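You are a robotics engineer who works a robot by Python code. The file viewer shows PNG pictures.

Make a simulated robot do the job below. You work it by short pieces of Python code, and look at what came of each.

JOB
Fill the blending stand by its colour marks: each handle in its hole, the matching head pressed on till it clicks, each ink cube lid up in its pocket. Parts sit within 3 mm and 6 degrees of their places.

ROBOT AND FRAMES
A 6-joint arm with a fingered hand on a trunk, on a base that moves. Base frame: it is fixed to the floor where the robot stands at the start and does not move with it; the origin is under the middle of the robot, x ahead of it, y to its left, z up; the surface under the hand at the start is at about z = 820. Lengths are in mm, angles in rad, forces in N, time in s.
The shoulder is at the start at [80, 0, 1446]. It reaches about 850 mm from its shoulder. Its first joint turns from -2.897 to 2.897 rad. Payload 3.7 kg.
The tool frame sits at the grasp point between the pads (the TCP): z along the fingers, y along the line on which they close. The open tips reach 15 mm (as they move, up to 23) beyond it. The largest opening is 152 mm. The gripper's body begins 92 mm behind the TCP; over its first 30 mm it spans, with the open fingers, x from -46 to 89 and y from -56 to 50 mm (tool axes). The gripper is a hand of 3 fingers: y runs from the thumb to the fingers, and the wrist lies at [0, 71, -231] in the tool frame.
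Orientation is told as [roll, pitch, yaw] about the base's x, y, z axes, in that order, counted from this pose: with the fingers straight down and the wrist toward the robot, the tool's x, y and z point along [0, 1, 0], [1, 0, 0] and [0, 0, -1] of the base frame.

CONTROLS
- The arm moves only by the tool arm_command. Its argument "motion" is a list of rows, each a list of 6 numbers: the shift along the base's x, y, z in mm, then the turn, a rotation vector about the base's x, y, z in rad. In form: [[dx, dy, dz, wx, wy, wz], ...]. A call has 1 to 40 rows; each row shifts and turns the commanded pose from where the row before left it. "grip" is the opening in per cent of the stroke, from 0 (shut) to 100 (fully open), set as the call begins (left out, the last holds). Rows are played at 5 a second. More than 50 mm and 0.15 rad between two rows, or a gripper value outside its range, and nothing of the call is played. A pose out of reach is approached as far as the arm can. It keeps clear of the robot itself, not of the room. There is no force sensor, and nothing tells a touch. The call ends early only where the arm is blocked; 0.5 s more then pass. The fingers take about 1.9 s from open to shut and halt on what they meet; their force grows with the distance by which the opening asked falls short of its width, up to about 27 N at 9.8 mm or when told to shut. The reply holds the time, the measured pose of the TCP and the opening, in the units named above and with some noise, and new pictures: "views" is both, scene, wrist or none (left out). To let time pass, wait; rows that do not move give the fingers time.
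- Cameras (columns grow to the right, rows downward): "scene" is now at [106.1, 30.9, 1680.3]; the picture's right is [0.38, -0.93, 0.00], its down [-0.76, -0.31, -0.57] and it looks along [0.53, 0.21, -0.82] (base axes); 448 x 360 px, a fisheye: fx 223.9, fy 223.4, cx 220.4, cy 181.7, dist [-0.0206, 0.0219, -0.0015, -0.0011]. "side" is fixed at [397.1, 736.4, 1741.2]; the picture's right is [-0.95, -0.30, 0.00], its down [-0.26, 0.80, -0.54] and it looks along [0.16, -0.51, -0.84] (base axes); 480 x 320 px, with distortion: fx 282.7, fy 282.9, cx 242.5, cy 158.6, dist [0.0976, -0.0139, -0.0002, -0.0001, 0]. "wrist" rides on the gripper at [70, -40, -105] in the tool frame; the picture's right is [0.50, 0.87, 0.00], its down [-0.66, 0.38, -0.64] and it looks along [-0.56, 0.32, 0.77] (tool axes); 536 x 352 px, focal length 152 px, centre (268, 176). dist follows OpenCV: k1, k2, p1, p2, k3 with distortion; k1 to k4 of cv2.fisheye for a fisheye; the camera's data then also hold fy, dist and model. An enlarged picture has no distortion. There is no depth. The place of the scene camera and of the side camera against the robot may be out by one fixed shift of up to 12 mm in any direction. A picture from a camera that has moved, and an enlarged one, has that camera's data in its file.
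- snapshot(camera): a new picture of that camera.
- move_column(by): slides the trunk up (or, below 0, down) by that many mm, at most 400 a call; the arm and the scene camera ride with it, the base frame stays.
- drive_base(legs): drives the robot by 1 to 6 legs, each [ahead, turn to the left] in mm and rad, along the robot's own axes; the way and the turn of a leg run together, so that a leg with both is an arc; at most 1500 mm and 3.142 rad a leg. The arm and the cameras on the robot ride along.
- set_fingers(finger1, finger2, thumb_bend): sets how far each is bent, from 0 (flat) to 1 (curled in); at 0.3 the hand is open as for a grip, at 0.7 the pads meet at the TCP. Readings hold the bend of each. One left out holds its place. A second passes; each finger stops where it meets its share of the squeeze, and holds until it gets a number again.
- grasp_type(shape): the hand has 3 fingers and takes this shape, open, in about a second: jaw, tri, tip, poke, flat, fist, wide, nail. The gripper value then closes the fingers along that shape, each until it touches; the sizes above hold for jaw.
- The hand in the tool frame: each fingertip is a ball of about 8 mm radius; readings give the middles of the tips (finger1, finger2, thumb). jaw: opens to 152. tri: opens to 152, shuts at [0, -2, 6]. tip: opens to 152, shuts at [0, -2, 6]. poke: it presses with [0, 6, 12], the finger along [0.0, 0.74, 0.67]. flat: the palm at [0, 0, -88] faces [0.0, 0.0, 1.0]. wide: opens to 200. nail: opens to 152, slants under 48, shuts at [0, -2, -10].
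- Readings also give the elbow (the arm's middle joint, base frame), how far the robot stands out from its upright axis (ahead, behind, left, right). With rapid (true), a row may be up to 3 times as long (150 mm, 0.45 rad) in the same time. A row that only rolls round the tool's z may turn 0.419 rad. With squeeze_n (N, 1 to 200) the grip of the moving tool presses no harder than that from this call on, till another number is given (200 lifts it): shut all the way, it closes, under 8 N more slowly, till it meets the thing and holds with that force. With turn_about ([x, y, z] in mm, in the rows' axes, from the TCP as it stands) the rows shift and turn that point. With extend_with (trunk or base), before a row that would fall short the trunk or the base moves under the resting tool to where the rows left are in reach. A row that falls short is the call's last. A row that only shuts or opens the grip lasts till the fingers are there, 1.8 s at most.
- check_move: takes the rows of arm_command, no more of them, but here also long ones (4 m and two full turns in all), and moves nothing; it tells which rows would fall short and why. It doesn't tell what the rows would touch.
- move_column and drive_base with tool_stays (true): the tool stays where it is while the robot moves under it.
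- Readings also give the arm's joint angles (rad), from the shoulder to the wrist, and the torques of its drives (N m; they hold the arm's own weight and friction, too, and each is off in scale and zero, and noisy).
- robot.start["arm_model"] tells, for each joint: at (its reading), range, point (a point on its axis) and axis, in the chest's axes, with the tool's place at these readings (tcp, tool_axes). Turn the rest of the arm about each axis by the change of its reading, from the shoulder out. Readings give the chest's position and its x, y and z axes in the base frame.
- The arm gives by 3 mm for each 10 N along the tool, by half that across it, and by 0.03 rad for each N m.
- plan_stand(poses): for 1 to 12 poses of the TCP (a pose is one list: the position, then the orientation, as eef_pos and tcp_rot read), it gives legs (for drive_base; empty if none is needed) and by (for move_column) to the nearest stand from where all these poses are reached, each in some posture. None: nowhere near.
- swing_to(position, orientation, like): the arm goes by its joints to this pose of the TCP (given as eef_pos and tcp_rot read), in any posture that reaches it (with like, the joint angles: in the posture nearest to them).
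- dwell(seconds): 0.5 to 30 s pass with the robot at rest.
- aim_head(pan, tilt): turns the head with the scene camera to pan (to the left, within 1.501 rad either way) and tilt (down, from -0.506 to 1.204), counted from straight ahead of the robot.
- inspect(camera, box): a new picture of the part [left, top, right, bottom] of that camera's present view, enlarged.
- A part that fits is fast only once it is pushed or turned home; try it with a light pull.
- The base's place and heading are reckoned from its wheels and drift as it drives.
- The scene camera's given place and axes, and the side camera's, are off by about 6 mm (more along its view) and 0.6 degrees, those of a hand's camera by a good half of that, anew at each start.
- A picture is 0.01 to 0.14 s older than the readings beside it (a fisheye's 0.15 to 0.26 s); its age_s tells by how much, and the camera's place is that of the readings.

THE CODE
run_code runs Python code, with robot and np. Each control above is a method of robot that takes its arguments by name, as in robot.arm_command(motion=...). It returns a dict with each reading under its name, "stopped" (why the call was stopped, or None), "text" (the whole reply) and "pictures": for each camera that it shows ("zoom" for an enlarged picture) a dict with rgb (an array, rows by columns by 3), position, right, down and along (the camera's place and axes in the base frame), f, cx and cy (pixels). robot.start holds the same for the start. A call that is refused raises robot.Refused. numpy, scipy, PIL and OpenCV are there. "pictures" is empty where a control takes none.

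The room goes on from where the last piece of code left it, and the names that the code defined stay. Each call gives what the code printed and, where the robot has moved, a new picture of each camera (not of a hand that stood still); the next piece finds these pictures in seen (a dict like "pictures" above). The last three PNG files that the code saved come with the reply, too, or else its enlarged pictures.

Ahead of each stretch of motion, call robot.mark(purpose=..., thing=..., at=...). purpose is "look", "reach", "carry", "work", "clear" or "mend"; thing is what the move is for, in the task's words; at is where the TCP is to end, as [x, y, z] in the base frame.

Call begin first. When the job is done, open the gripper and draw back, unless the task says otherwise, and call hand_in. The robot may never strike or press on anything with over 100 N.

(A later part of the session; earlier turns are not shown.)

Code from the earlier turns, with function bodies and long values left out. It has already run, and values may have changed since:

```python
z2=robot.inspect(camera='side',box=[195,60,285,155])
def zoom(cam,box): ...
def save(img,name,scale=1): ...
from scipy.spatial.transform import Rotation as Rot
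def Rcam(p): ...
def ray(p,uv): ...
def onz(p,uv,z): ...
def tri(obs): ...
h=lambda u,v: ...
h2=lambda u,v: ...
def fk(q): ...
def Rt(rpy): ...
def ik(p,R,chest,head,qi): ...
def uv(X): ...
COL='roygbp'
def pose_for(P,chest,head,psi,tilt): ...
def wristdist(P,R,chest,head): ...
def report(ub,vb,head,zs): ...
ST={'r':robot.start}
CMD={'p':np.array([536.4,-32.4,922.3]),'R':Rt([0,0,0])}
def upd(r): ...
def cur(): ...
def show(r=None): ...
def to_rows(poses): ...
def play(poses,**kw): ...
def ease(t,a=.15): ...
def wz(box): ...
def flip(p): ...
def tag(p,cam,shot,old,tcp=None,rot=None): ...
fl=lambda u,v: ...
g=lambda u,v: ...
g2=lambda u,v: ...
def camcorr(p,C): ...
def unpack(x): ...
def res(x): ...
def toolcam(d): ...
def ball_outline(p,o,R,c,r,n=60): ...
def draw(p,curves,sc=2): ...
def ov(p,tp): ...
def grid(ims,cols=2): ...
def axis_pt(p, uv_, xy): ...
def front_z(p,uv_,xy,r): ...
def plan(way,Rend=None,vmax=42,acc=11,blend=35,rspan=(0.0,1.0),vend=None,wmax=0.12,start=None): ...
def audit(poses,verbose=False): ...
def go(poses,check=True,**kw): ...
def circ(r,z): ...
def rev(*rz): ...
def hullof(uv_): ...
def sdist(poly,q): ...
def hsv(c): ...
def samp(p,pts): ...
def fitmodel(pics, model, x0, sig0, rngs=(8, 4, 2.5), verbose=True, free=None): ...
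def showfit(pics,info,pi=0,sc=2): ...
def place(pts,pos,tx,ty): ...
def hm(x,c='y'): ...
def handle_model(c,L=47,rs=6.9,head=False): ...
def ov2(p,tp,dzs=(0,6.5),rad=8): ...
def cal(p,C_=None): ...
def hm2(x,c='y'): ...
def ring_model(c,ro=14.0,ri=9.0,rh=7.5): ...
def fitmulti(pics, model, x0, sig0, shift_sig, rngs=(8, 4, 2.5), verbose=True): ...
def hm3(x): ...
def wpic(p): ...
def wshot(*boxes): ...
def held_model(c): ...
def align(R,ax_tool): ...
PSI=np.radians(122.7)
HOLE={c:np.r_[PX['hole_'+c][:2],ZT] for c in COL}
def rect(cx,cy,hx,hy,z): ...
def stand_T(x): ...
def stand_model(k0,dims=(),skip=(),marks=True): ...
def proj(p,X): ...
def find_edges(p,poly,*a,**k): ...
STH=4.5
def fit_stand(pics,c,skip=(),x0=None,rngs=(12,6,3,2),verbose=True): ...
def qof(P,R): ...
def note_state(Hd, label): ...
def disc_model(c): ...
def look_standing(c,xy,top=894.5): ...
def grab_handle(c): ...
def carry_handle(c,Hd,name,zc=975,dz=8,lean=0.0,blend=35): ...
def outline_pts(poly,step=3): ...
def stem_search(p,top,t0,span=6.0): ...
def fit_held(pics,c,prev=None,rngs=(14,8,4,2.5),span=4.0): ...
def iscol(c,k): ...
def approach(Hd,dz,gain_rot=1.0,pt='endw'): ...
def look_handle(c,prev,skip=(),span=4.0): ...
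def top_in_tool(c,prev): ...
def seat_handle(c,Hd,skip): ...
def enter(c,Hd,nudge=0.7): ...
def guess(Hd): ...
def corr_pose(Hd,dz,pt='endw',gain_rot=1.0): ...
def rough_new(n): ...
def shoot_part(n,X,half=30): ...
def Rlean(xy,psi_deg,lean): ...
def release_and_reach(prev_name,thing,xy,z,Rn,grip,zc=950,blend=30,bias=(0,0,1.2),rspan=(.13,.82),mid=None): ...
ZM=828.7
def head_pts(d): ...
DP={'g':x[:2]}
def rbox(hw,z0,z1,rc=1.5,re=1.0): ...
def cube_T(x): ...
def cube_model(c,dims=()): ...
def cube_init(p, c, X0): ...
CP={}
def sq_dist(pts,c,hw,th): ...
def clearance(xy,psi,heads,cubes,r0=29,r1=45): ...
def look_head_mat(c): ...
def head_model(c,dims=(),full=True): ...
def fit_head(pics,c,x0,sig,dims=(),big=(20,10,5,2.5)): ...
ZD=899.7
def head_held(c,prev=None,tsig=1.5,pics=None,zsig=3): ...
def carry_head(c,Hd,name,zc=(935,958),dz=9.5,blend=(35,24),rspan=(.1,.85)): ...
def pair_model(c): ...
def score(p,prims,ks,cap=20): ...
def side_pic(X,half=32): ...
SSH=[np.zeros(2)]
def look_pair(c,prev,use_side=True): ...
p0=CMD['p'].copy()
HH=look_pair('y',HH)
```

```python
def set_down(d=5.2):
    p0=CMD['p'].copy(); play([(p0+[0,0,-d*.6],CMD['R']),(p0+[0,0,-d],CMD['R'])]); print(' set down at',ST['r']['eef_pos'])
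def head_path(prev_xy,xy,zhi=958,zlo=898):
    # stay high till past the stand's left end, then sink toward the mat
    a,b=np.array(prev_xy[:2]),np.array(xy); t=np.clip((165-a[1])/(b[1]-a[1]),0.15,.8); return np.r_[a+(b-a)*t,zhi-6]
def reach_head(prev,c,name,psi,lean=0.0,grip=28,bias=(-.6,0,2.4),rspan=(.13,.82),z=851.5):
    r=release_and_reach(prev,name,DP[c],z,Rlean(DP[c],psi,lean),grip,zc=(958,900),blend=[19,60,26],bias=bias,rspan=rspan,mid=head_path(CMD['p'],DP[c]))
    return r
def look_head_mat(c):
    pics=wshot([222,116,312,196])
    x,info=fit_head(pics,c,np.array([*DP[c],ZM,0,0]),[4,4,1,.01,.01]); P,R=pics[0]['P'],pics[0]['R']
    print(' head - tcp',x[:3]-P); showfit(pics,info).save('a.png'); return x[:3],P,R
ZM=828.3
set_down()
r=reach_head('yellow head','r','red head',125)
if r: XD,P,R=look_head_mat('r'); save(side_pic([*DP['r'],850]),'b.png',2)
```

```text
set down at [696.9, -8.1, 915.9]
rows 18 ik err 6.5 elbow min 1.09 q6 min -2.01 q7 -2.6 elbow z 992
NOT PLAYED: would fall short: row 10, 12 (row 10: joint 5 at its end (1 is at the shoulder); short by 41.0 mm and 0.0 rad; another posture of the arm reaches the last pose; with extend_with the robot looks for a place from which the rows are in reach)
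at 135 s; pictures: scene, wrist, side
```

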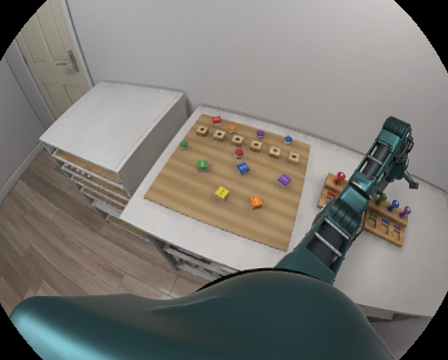

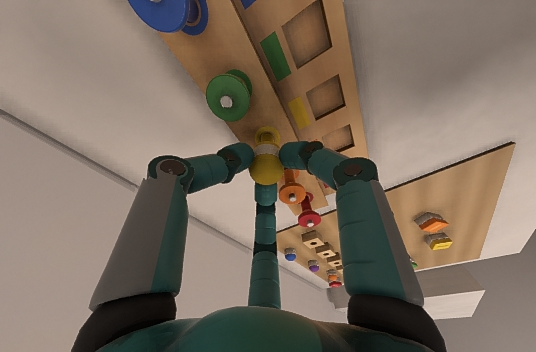

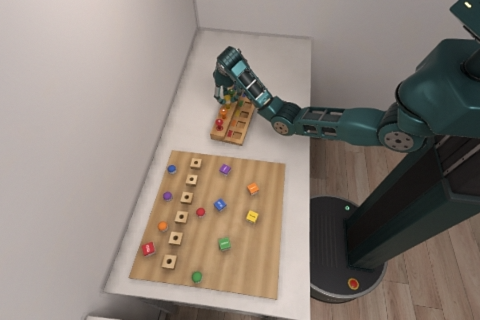

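```python
SH=np.array([147.2,184.9])
def head_path(prev_xy,xy,zhi=958):
    a,b=np.array(prev_xy[:2]),np.array(xy); t=np.clip((190-a[1])/(b[1]-a[1]),0.15,.8); m=a+(b-a)*t
    d=m-SH; r_=np.linalg.norm(d); m=SH+d/r_*max(r_,565); return np.r_[m,zhi-8]
r=reach_head('yellow head','r','red head',125)
if r: XD,P,R=look_head_mat('r'); save(side_pic([*DP['r'],850]),'b.png',2)
```

```text
rows 19 ik err 0.0 elbow min 1.09 q6 min -2.0 q7 -2.6 elbow z 1001
opened to 43.0
t 140.2 stopped None pos [630.1 444.1 852.1] rot [-0.002, 0.001, 2.185] gap 43.1 
 tips [[25.2, 15.3, 5.8], [-24.6, 14.5, 5.8], [0.5, -29.2, 5.8]] 
 q [-0.445, 0.92, 0.0, 1.112, -0.752, -1.922, -1.871] elbow [383.6, 352.9, 1001.4] chest [68.7, 170.4, 1176.4] 
 tq [0.65, 16.8, -1.39, 5.86, -0.64, 0.1, 0.09] | cmd-meas [0.21 0.59 1.8 ] [-0.  2. -3.]
fit [631.82 443.39 827.47  -0.     0.  ] med px 0.32 [(0, 150), (1, 63), (2, 55)]
 head - tcp [  1.52  -1.1  -24.7 ]
at 140 s; pictures: scene, wrist, side, a.png, b.png
```

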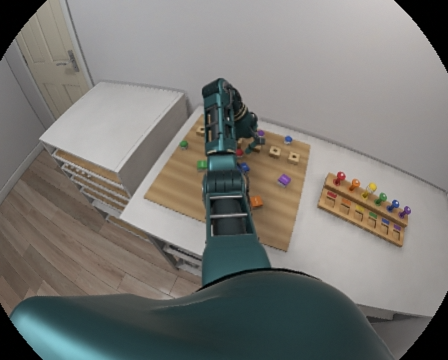

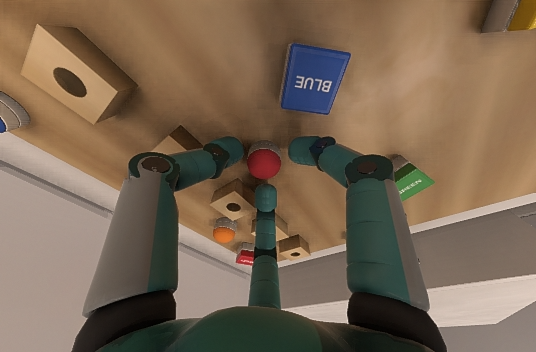

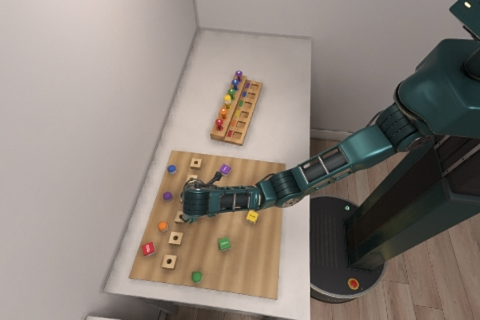

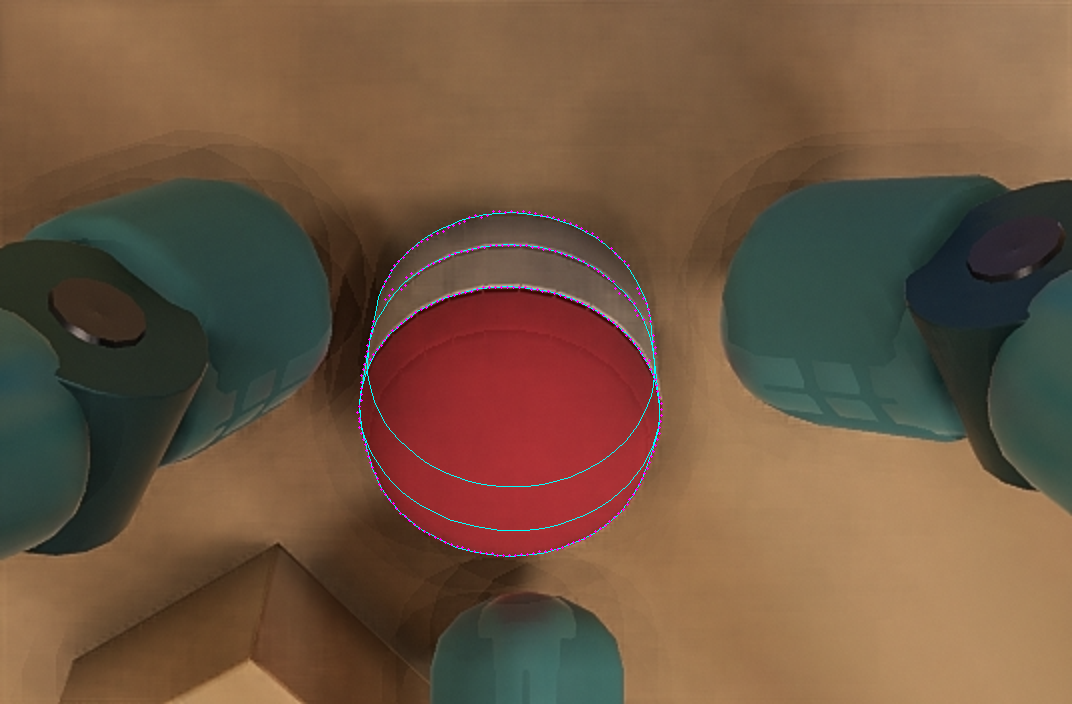

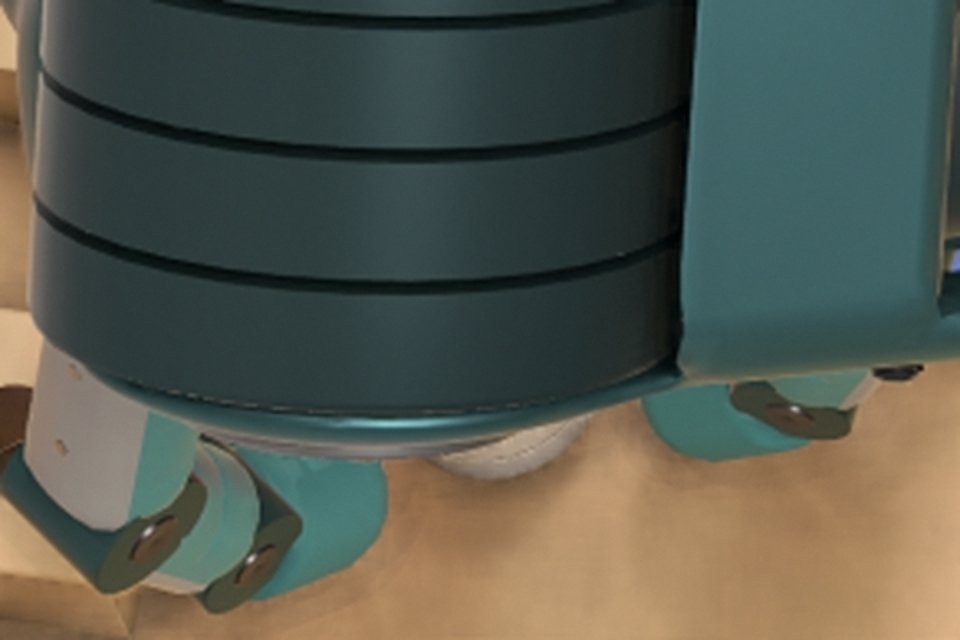

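```python
def grab_head(c,XD,P,R,name,hz=17.4):
    d=(XD+[0,0,11])-(P+R@[0.4,0.2,5.8]); d[2]=XD[2]+hz-P[2]; d[:2]*=.8
    robot.mark(purpose='reach',thing=name,at=(CMD['p']+d).round().tolist())
    play(plan([CMD['p']+d],acc=5,vend=4)); 
    play([(CMD['p'],CMD['R'])],grip=0,squeeze_n=200); show()
    Hd=head_held(c); showfit(Hd['pics'],Hd['info']).save('b.png')
    a=Hd['axw']*[.5,.5,1]; Hd['ax']=Hd['R'].T@(a/np.linalg.norm(a)); return Hd
def carry_head(c,Hd,name,dz=9.5,zhi=958,zlo=900,rspan=(.1,.85),extra=None):
    Rd=align(Rt([0,0,PSI]),Hd['ax'])
    if extra is not None: Rd=extra@Rd
    tgt=np.r_[HOLE[c][:2],ZD+dz]-Rd@Hd['base']+[-.3,0.3,1.8]
    Rd=Rot.from_rotvec([.001,.003,-.003]).as_matrix()@Rd
    P=CMD['p']; ps=plan([[P[0],P[1],zlo],head_path(tgt,P,zhi+2),[tgt[0],tgt[1],zhi],tgt],Rd,blend=[26,60,19],vend=6,acc=10,rspan=rspan)
    low=[p[2] for p,R in ps if p[1]<170 and np.linalg.norm(p[:2]-tgt[:2])>20]; print('lowest over the stand',round(min(low)) if low else None)
    robot.mark(purpose='carry',thing=name,at=(tgt-[0,0,dz]).round().tolist())
    r=go(ps)
    if r: show()
    return r
p=shoot_part('Cb',np.r_[CP['b'][:2],845],26); x,info=fitmodel([p],cube_model('b'),[*CP['b'],0,0],[3,3,.3,10,.01,.01],rngs=(20,10,5,3,2))
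HH=grab_head('r',XD,P,R,'red head')
if 23<ST['r']['finger_gap']<30 and 13<HH['base'][2]<19:
    if carry_head('r',HH,'red head',zhi=950): HH=look_pair('r',HH)
```

```text
fit [579.02 400.59 827.81 101.25   0.     0.  ] med px 0.38 [(0, 192), (1, 36)]
t 142.8 stopped None pos [631.4 443.7 845. ] rot [-0.004, 0.001, 2.185] gap 27.8 
 tips [[18.4, 10.6, 5.5], [-15.9, 9.2, 4.4], [-0.3, -19.5, 5.6]] 
 q [-0.44, 0.916, 0.0, 1.094, -0.747, -1.902, -1.857] elbow [386.6, 356.0, 996.2] chest [68.6, 170.4, 1176.4] 
 tq [0.52, 16.85, -1.45, 5.65, -0.68, 0.06, 0.06] | cmd-meas [0.46 0.15 1.6 ] [-1.  4. -3.]
fit [629.57 442.36 829.54  -0.82  -0.35] med px 0.27 [(0, 97), (1, 44), (2, 47)]
 base in tool [ 2.39  0.01 16.19] lean [-0.35  0.82] sd [0.09 0.11 0.15 0.43 0.58]
Traceback (most recent call last):
  File "code80", line 23, in <module>
    if carry_head('r',HH,'red head',zhi=950): HH=look_pair('r',HH)
       ~~~~~~~~~~^^^^^^^^^^^^^^^^^^^^^^^^^^^
  File "code80", line 14, in carry_head
    P=CMD['p']; ps=plan([[P[0],P[1],zlo],head_path(tgt,P,zhi+2),[tgt[0],tgt[1],zhi],tgt],Rd,blend=[26,60,19],vend=6,acc=10,rspan=rspan)
                                         ~~~~~~~~~^^^^^^^^^^^^^
  File "code79", line 4, in head_path
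    a,b=np.array(prev_xy[:2]),np.array(xy); t=np.clip((190-a[1])/(b[1]-a[1]),0.15,.8); m=a+(b-a)*t
                                                                                            ~^~
ValueError: operands could not be broadcast together with shapes (3,) (2,)
at 143 s; pictures: scene, wrist, side, b.png
```

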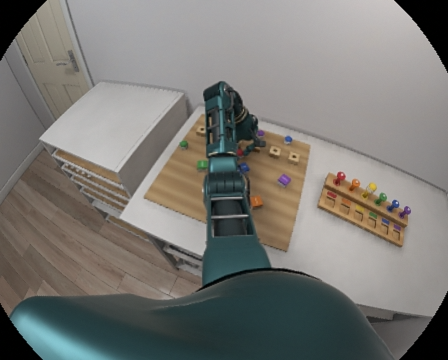

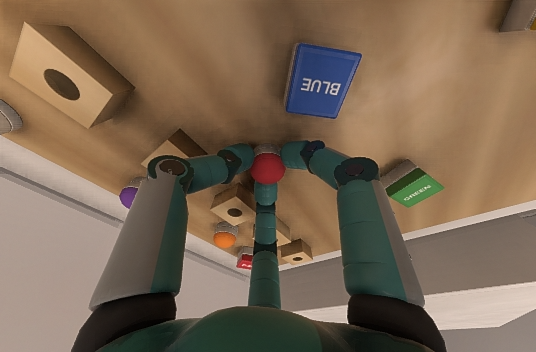

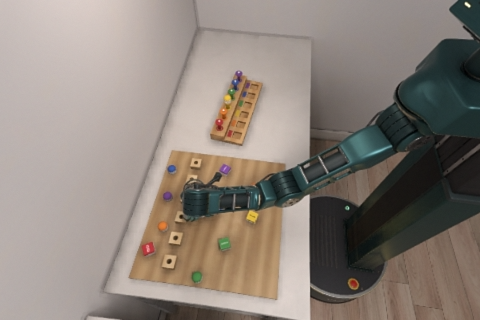

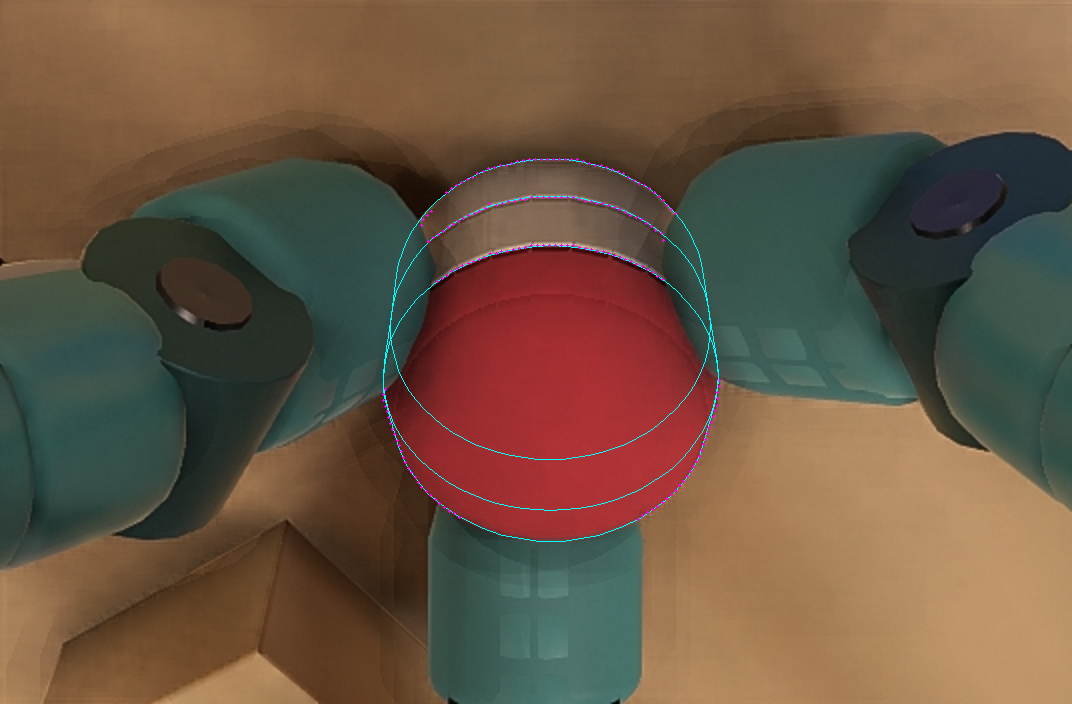

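```python
CP['b']=np.array([579.2,400.5,828.3,100.9])
def head_path(prev_xy,xy,zhi=958):
    a,b=np.array(prev_xy[:2]),np.array(xy[:2]); t=np.clip((190-a[1])/(b[1]-a[1]),0.15,.8); m=a+(b-a)*t
    d=m-SH; r_=np.linalg.norm(d); m=SH+d/r_*max(r_,565); return np.r_[m,zhi-8]
if carry_head('r',HH,'red head',zhi=946): HH=look_pair('r',HH)
```

```text
lowest over the stand 943
rows 15 ik err 0.0 elbow min 1.09 q6 min -2.0 q7 -2.49 elbow z 1001
t 146.3 stopped None pos [692.8 104.  925.9] rot [-0.004, -0.003, 2.14] gap 27.8 
 tips [[18.4, 10.6, 5.5], [-15.9, 9.2, 4.4], [-0.3, -19.5, 5.6]] 
 q [0.223, 0.932, 0.0, 1.401, -0.571, -1.838, -2.48] elbow [443.5, 172.5, 1000.1] chest [68.7, 170.3, 1176.4] 
 tq [0.62, 17.18, -1.42, 4.88, -0.51, 0.3, 0.07] | cmd-meas [-0.32  0.16  1.3 ] [ 3.  2. -1.]
fit [690.96 103.25 909.43   1.59  -0.4 ] med px 0.31 [(0, 92), (1, 44), (2, 41)]
 base in tool [ 1.78  0.39 16.58] lean [-0.4  -1.59] sd [0.13 0.11 0.17 0.45 0.71]
 stand [690.12 102.6  860.     4.46   0.35   0.03] med 0.13 n 346
 wrist only: head - disc [1.14 0.94 8.83] | both: [1.02 0.93 8.83] lean [-0.62 -1.57] disc - hole [-0.18 -0.31 40.63] head - hole [ 0.85  0.63 49.46] side shift [ 0.06 -1.47] med 0.27
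at 146 s; pictures: scene, wrist, side, a.png, b.png, c.png
```

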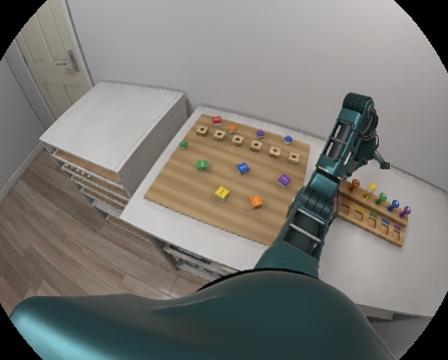

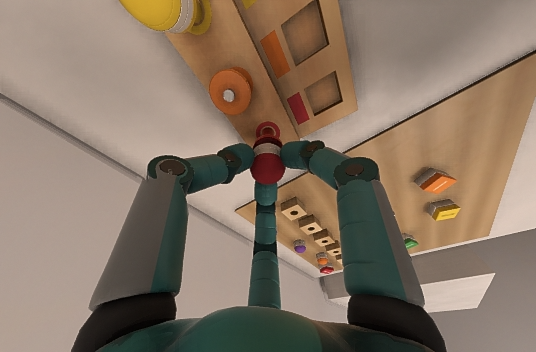

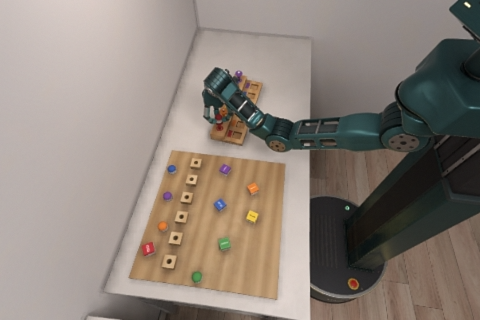

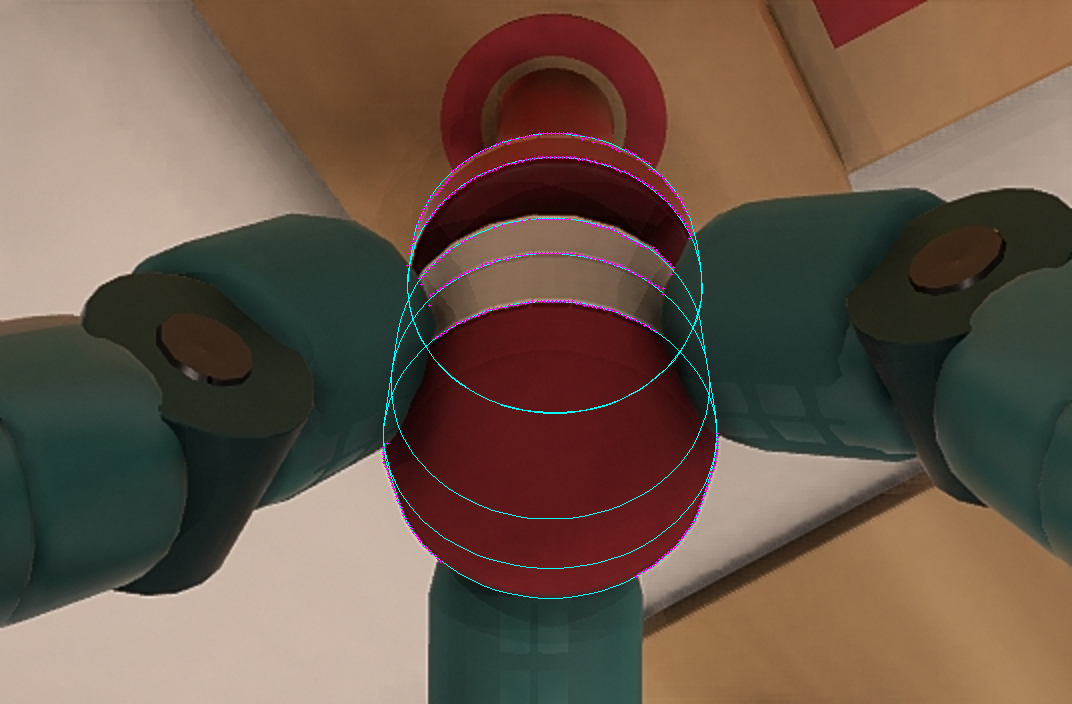

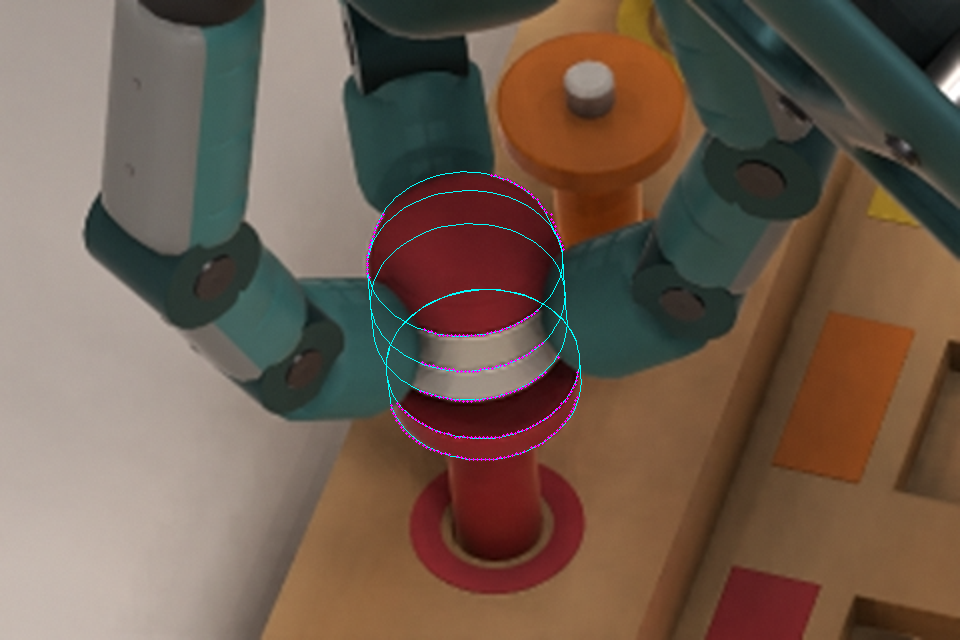

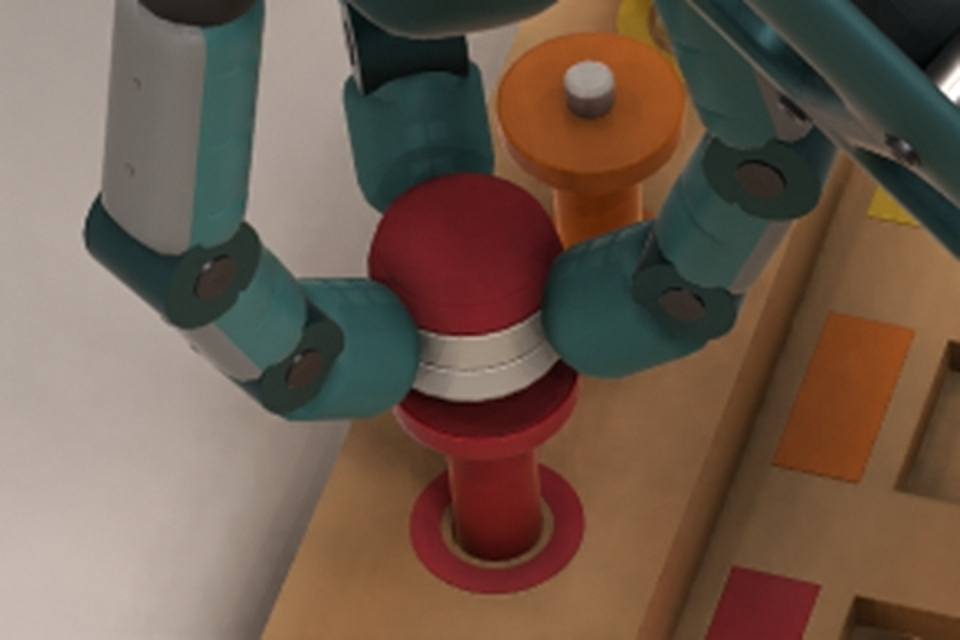

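```python
def press_head(c,Hd,name,use_side=True):
    robot.mark(purpose='work',thing=name,at=[round(CMD['p'][0]),round(CMD['p'][1]),915])
    p0=CMD['p'].copy(); d=-Hd['off'][:2]*.8; hz=Hd['off'][2]; zflush=p0[2]-hz
    play([(p0+[*d,-(hz-7.2)*.8],CMD['R']),(p0+[*d,-(hz-5.2)],CMD['R']),(p0+[*d,-(hz-3.0)],CMD['R'])]); show()
    Hd=look_pair(c,Hd,use_side)
    if Hd['off'][2]>5.1 or np.linalg.norm(Hd['off'][:2])>1.0: print('NOT ON THE STUD'); Hd['zflush']=zflush; return Hd,False
    return finish_head(c,Hd,zflush,use_side)
def finish_head(c,Hd,zflush,use_side=True):
    xy=CMD['p'][:2]-Hd['rel'][:2]*.5; R=CMD['R']
    play([(np.r_[xy,zflush+z],R) for z in (0,-3,-6,-8)]); show()
    play([(np.r_[xy,zflush+z],R) for z in (-3,2.5,6.5)]); show()
    Hd['rel']=np.array([0,0,44.8]); Hd=look_pair(c,Hd,use_side); lift=(Hd['basew']-Hd['stand'])[2]-40.4
    print('LIFT',round(lift,1),'GAP',round(Hd['off'][2],1)); Hd['lift']=lift; return Hd,True
HH,ok=press_head('r',HH,'red head')
```

```text
t 147.4 stopped None pos [692.1 103.4 920.6] rot [-0.004, -0.003, 2.14] gap 27.9 
 tips [[18.4, 10.6, 5.5], [-15.9, 9.2, 4.4], [-0.3, -19.5, 5.6]] 
 q [0.223, 0.92, 0.0, 1.407, -0.571, -1.831, -2.475] elbow [440.4, 168.5, 999.9] chest [68.2, 170.3, 1176.4] 
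 tq [0.66, 15.14, -1.41, 4.19, -0.41, 0.18, 0.04] | cmd-meas [-0.44  0.01  0.78] [ 3.  2. -1.]
fit [690.02 102.84 904.65   1.57  -1.42] med px 0.24 [(0, 90), (1, 42), (2, 33)]
 base in tool [ 1.73  0.28 16.39] lean [-1.42 -1.57] sd [0.11 0.13 0.16 0.53 0.69]
 stand [690.08 102.36 859.73   4.42   0.44   0.02] med 0.13 n 361
 wrist only: head - disc [0.13 0.48 4.28] | both: [0.01 0.25 4.51] lean [-1.35 -1.68] disc - hole [-0.1   0.2  40.46] head - hole [-0.09  0.46 44.97] side shift [ 0.23 -1.42] med 0.28
t 148.7 stopped None pos [691.6 102.2 915.1] rot [-0.007, 0.001, 2.139] gap 28.0 
 tips [[18.4, 10.6, 5.5], [-15.9, 9.2, 4.4], [-0.3, -19.5, 5.6]] 
 q [0.225, 0.908, 0.0, 1.407, -0.569, -1.813, -2.466] elbow [437.0, 171.2, 992.3] chest [66.4, 172.0, 1176.6] 
 tq [0.73, 11.21, -1.33, 1.3, -0.15, -0.24, 0.04] | cmd-meas [ 0.11  1.11 -4.72] [ 4.  7. -0.]
t 149.8 stopped None pos [692.1 102.8 923.1] rot [-0.003, -0.004, 2.139] gap 28.0 
 tips [[18.4, 10.6, 5.5], [-15.9, 9.2, 4.4], [-0.3, -19.5, 5.6]] 
 q [0.223, 0.925, 0.0, 1.405, -0.571, -1.834, -2.478] elbow [440.3, 171.7, 997.9] chest [67.3, 170.9, 1176.0] 
 tq [0.41, 16.38, -1.45, 5.44, -0.49, 0.28, 0.06] | cmd-meas [-0.39  0.51  1.78] [ 2.  1. -0.]
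fit [690.37 102.22 906.93  -0.72   0.12] med px 0.23 [(0, 90), (1, 42), (2, 49)]
 base in tool [ 2.27 -0.07 16.04] lean [0.12 0.72] sd [0.09 0.1  0.15 0.39 0.56]
 stand [690.45 102.66 859.6    4.43   0.42   0.02] med 0.14 n 363
 wrist only: head - disc [0.21 0.16 2.53] | both: [-0.07 -0.17  3.72] lean [0.79 0.28] disc - hole [-0.16 -0.32 43.82] head - hole [-0.23 -0.49 47.54] side shift [-0.02 -1.81] med 0.34
LIFT 7.1 GAP 3.7
at 150 s; pictures: scene, wrist, side, a.png, b.png, c.png
```

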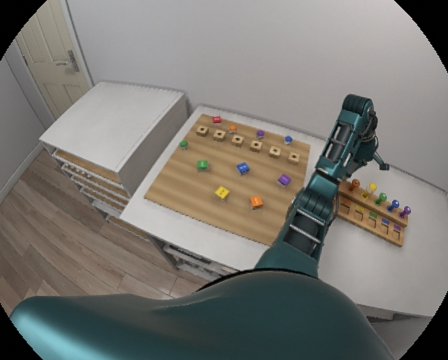

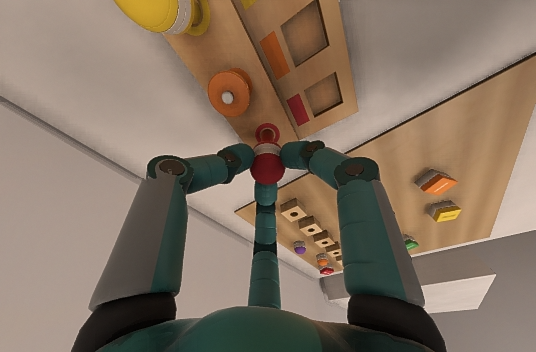

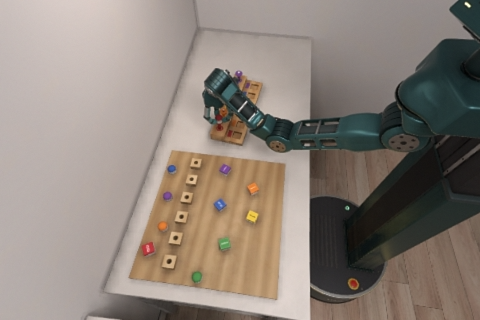

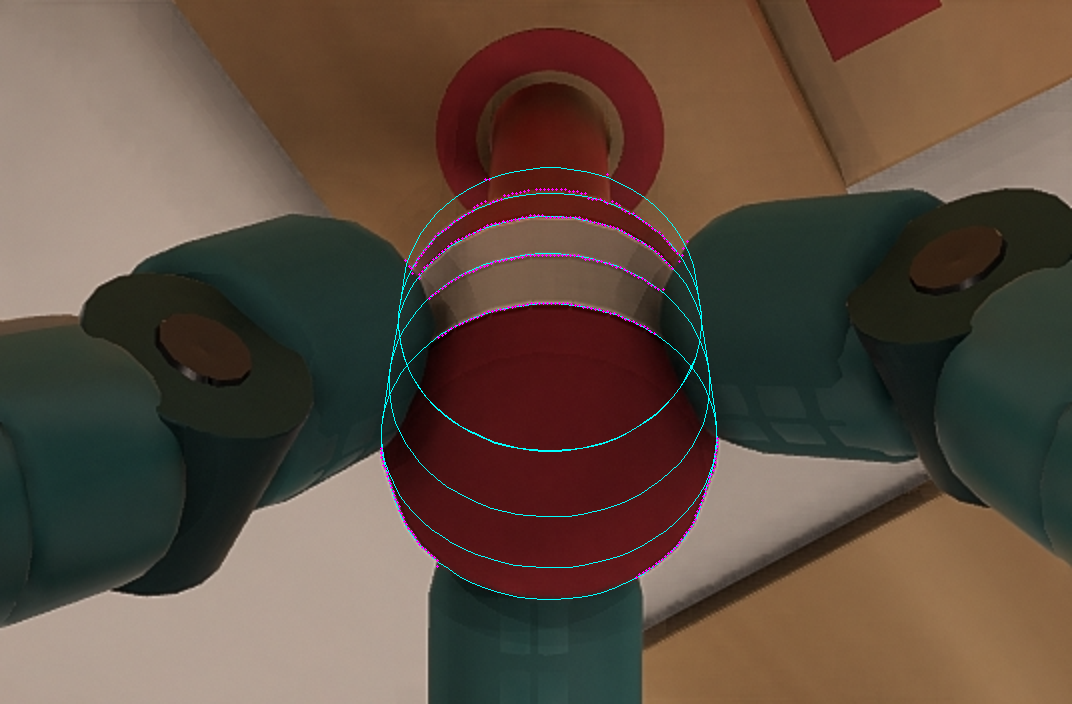

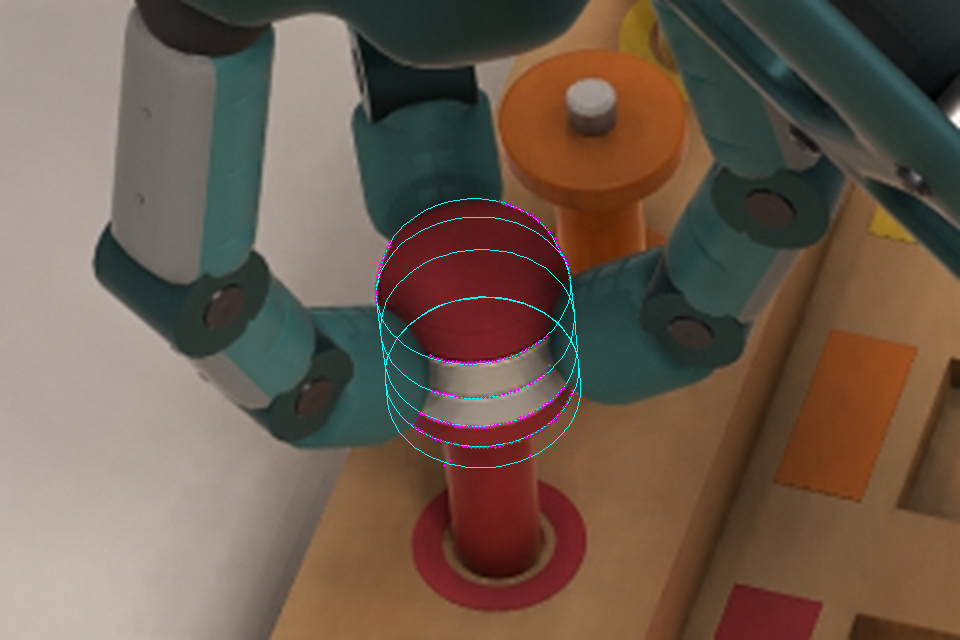

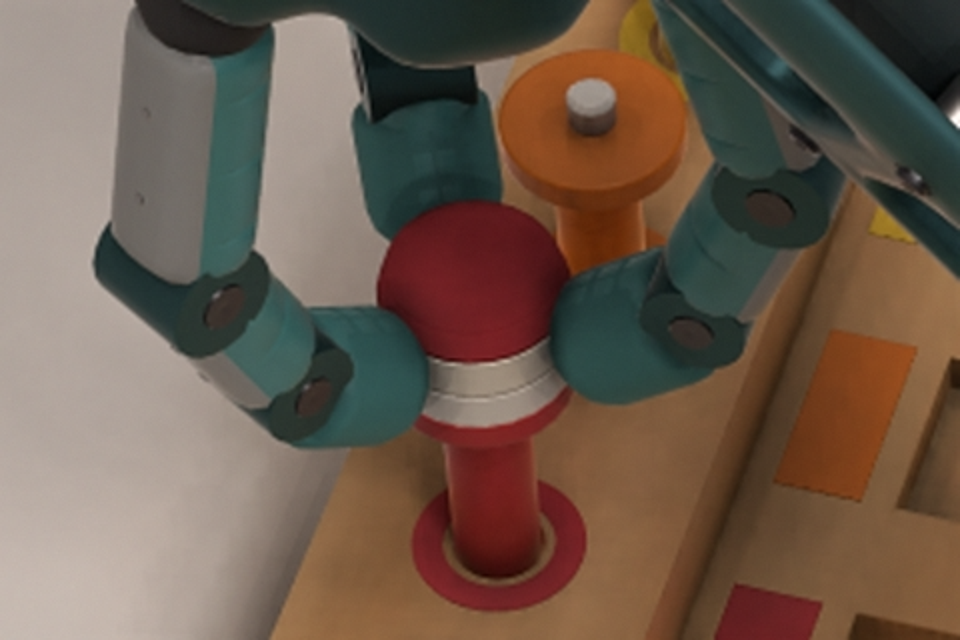

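```python
def finish_head(c,Hd,zflush,use_side=True):
    xy=CMD['p'][:2]-Hd['rel'][:2]*.5; R=CMD['R']
    play([(np.r_[xy,zflush+z],R) for z in (0,-3,-6,-8)]); show()
    play([(np.r_[xy,zflush+z],R) for z in (-3,2,5.5)]); show()
    P,Rr=cur(); Hd['rel']=np.array([0,0,(P+Rr@Hd['base'])[2]+.3-Hd['stand'][2]]); Hd=look_pair(c,Hd,use_side); lift=(Hd['basew']-Hd['stand'])[2]-40.4
    print('LIFT',round(lift,1),'GAP',round(Hd['off'][2],1)); Hd['lift']=lift; return Hd,True
set_down(7.6)
r=reach_head('red head','g','green head',206,rspan=(.2,.9))
if r:
    XD,P,R=look_head_mat('g')
    p=shoot_part('Cg',np.r_[CP['g'][:2],845],26)
    if p is not None: x,info=fitmodel([p],cube_model('g'),[*CP['g'],0,0],[3,3,.3,10,.01,.01],rngs=(20,10,5,3,2))
    if np.linalg.norm((XD-P)[:2])<4: HH=grab_head('g',XD,P,R,'green head')
```

```text
set down at [691.5, 102.1, 915.9]
rows 29 ik err 0.0 elbow min 1.09 q6 min -1.93 q7 -2.88 elbow z 983
opened to 42.8
t 158.1 stopped None pos [563.  630.6 853. ] rot [-0.003, -0.003, -2.684] gap 43.2 
 tips [[26.0, 14.7, 5.9], [-25.4, 15.3, 6.1], [-0.1, -28.8, 6.1]] 
 q [-0.686, 0.929, 0.0, 1.101, -0.258, -1.381, -2.77] elbow [338.5, 407.8, 999.0] chest [67.2, 171.1, 1176.1] 
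 tq [0.42, 16.86, -1.42, 6.4, -0.39, 0.45, 0.11] | cmd-meas [0.98 0.71 0.9 ] [-1. -4. -4.]
fit [564.85 631.18 827.77  -0.     0.  ] med px 0.3 [(0, 148), (1, 62), (2, 56)]
 head - tcp [  1.46  -0.   -25.42]
fit [519.61 518.3  829.59  59.81  -0.     0.  ] med px 0.58 [(0, 156), (1, 82)]
t 160.6 stopped None pos [563.4 631.  844.8] rot [-0.003, -0.003, -2.684] gap 26.9 
 tips [[17.9, 9.9, 5.6], [-17.1, 11.1, 5.2], [0.2, -18.4, 4.8]] 
 q [-0.684, 0.922, 0.0, 1.082, -0.258, -1.356, -2.765] elbow [337.6, 411.4, 993.4] chest [67.1, 171.1, 1176.1] 
 tq [0.55, 17.2, -1.44, 6.44, -0.39, 0.4, 0.08] | cmd-meas [1.78 0.66 1.08] [-1. -4. -4.]
fit [563.88 630.67 829.51   0.53  -0.92] med px 0.29 [(0, 91), (1, 41), (2, 37)]
 base in tool [ 1.29 -0.33 15.89] lean [-0.92 -0.53] sd [0.11 0.12 0.17 0.64 0.47]
at 161 s; pictures: scene, wrist, side, a.png, b.png
```

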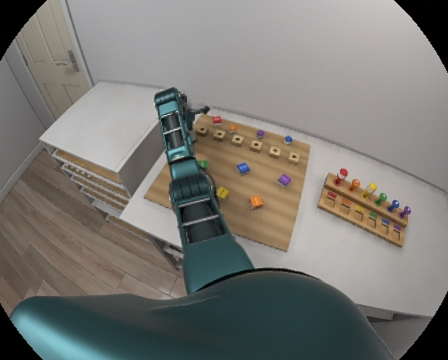

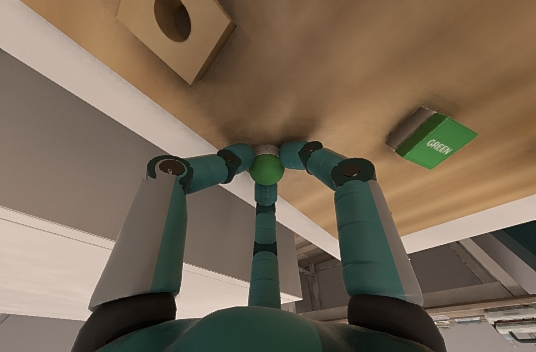

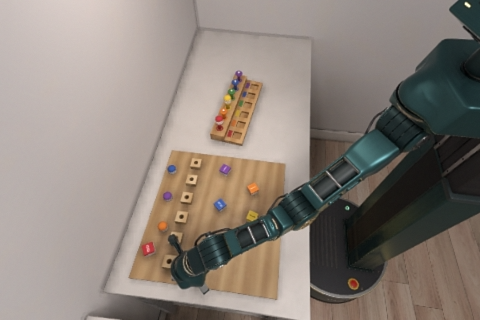

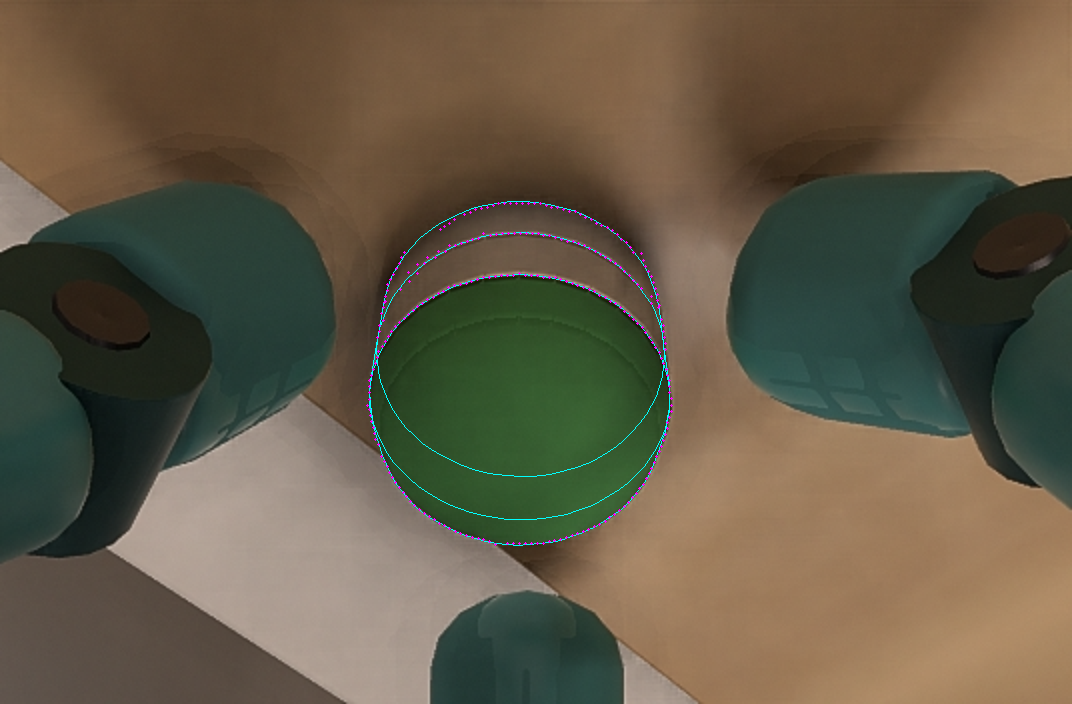

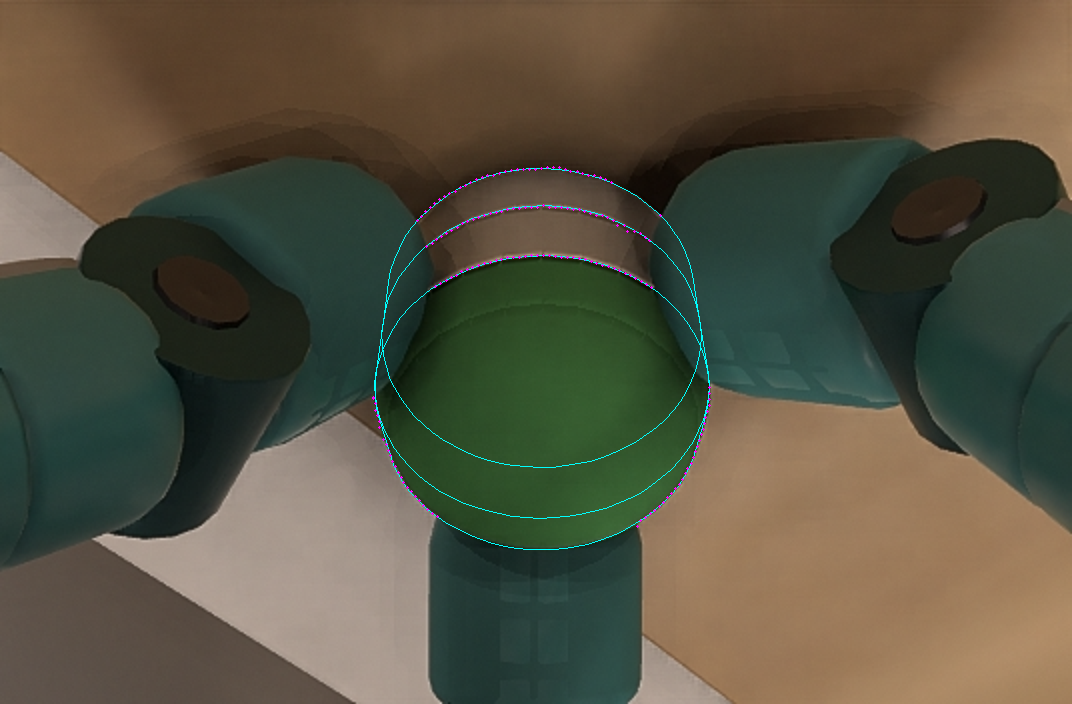

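```python
sx=tag(zoom('scene',[312,160,415,250]),'scene','sx',False); dx=tag(zoom('side',[195,60,285,155]),'side','side',False)
save(sx,'a.png',2); save(dx,'b.png',2)
x,info=fitmodel([cal(dx)],stand_model(2,skip=COL),[*HOLE['y'],STH,0,0],[5,5,.1,2,.01,.01],rngs=(8,4,2))
x,info=fitmodel([cal(tag(z2['pictures']['zoom'],'side','side',False))],stand_model(2,skip=COL),[*HOLE['y'],STH,0,0],[5,5,.1,2,.01,.01],rngs=(8,4,2))
```

```text
fit [695.96  -8.23 859.6    4.58   0.     0.  ] med px 0.13 [(0, 23), (1, 21), (2, 23), (3, 19), (4, 18), (5, 16)]
fit [695.97  -8.18 859.6    4.57   0.     0.  ] med px 0.12 [(0, 23), (1, 21), (2, 22), (3, 18), (4, 18), (5, 16)]
at 161 s; pictures: a.png, b.png
```

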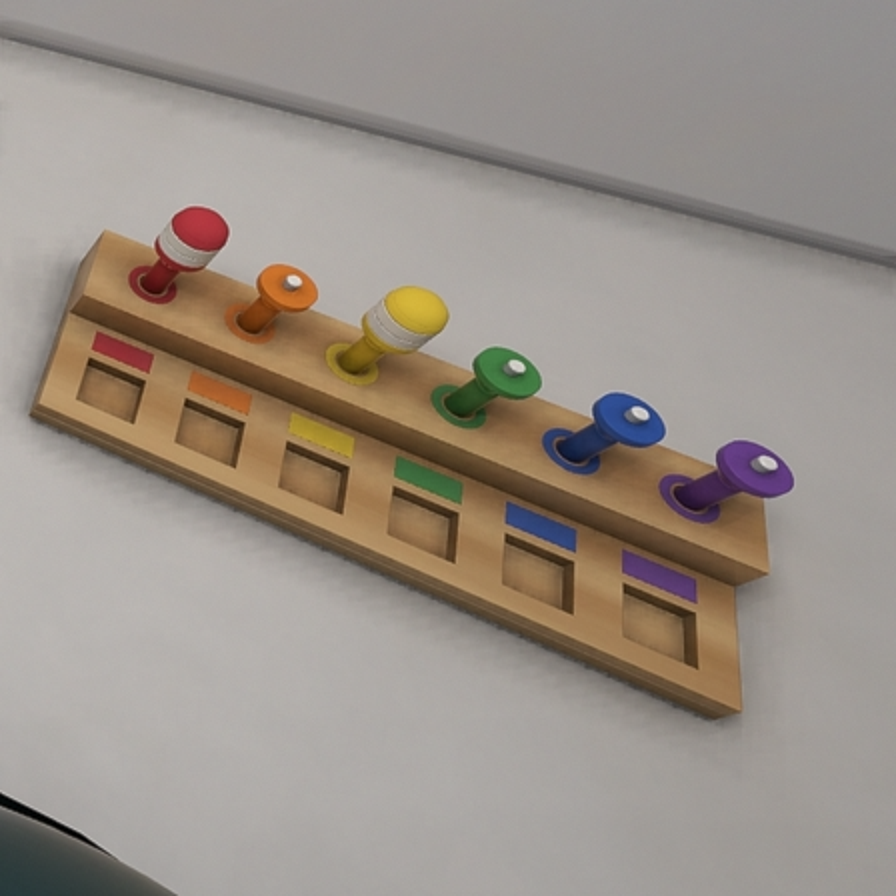

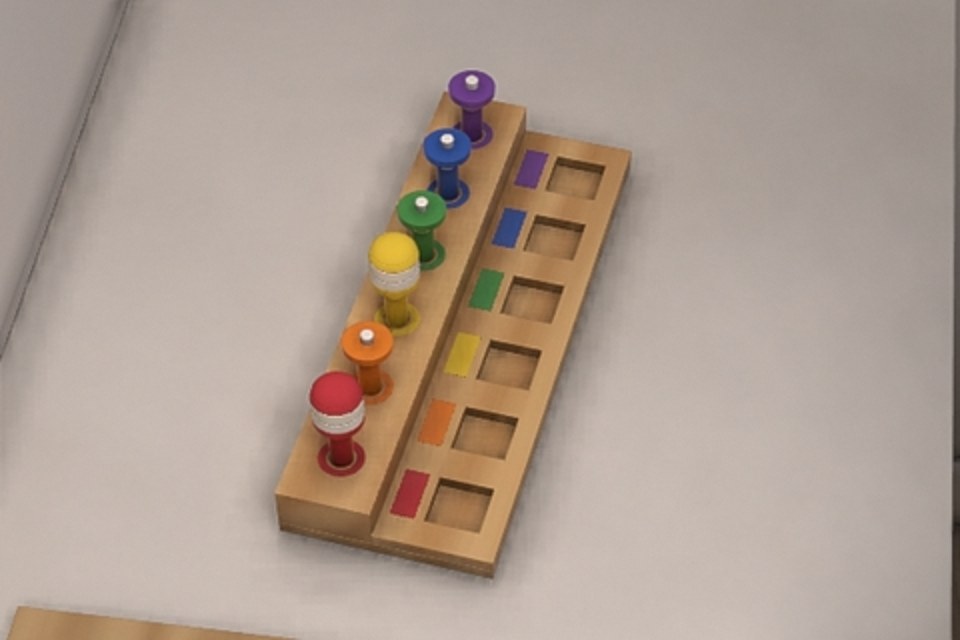

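```python
CP['g']=np.array([518.8,518.4,828.3,59.9])
if carry_head('g',HH,'green head',zhi=964,rspan=(.08,.8)): HH=look_pair('g',HH)
```

```text
lowest over the stand 958
rows 30 ik err 0.0 elbow min 1.08 q6 min -1.86 q7 -2.9 elbow z 982
t 167.1 stopped None pos [698.4 -64.7 926.8] rot [-0.006, -0.008, 2.143] gap 26.9 
 tips [[18.1, 9.5, 4.6], [-17.1, 11.1, 5.2], [0.2, -18.4, 4.8]] 
 q [0.538, 1.051, 0.0, 1.131, -0.387, -1.593, -2.627] elbow [438.8, 73.1, 1038.2] chest [67.3, 170.9, 1176.1] 
 tq [0.62, 17.81, -1.4, 6.22, -0.45, 0.3, 0.07] | cmd-meas [0.67 0.7  0.1 ] [-1.  5. -4.]
fit [697.99 -65.26 911.46   1.71  -0.75] med px 0.34 [(0, 89), (1, 40), (2, 45)]
 base in tool [ 0.75 -0.11 16.16] lean [-0.75 -1.71] sd [0.13 0.12 0.21 0.45 0.72]
 stand [698.71 -65.65 860.08   4.54   0.31   0.05] med 0.11 n 366
 wrist only: head - disc [-0.72 -0.21 10.78] | both: [-0.65  0.29 10.58] lean [-0.9  -1.73] disc - hole [-0.02  0.14 40.73] head - hole [-0.67  0.43 51.31] side shift [-0.31 -2.68] med 0.31
at 167 s; pictures: scene, wrist, side, a.png, b.png, c.png
```

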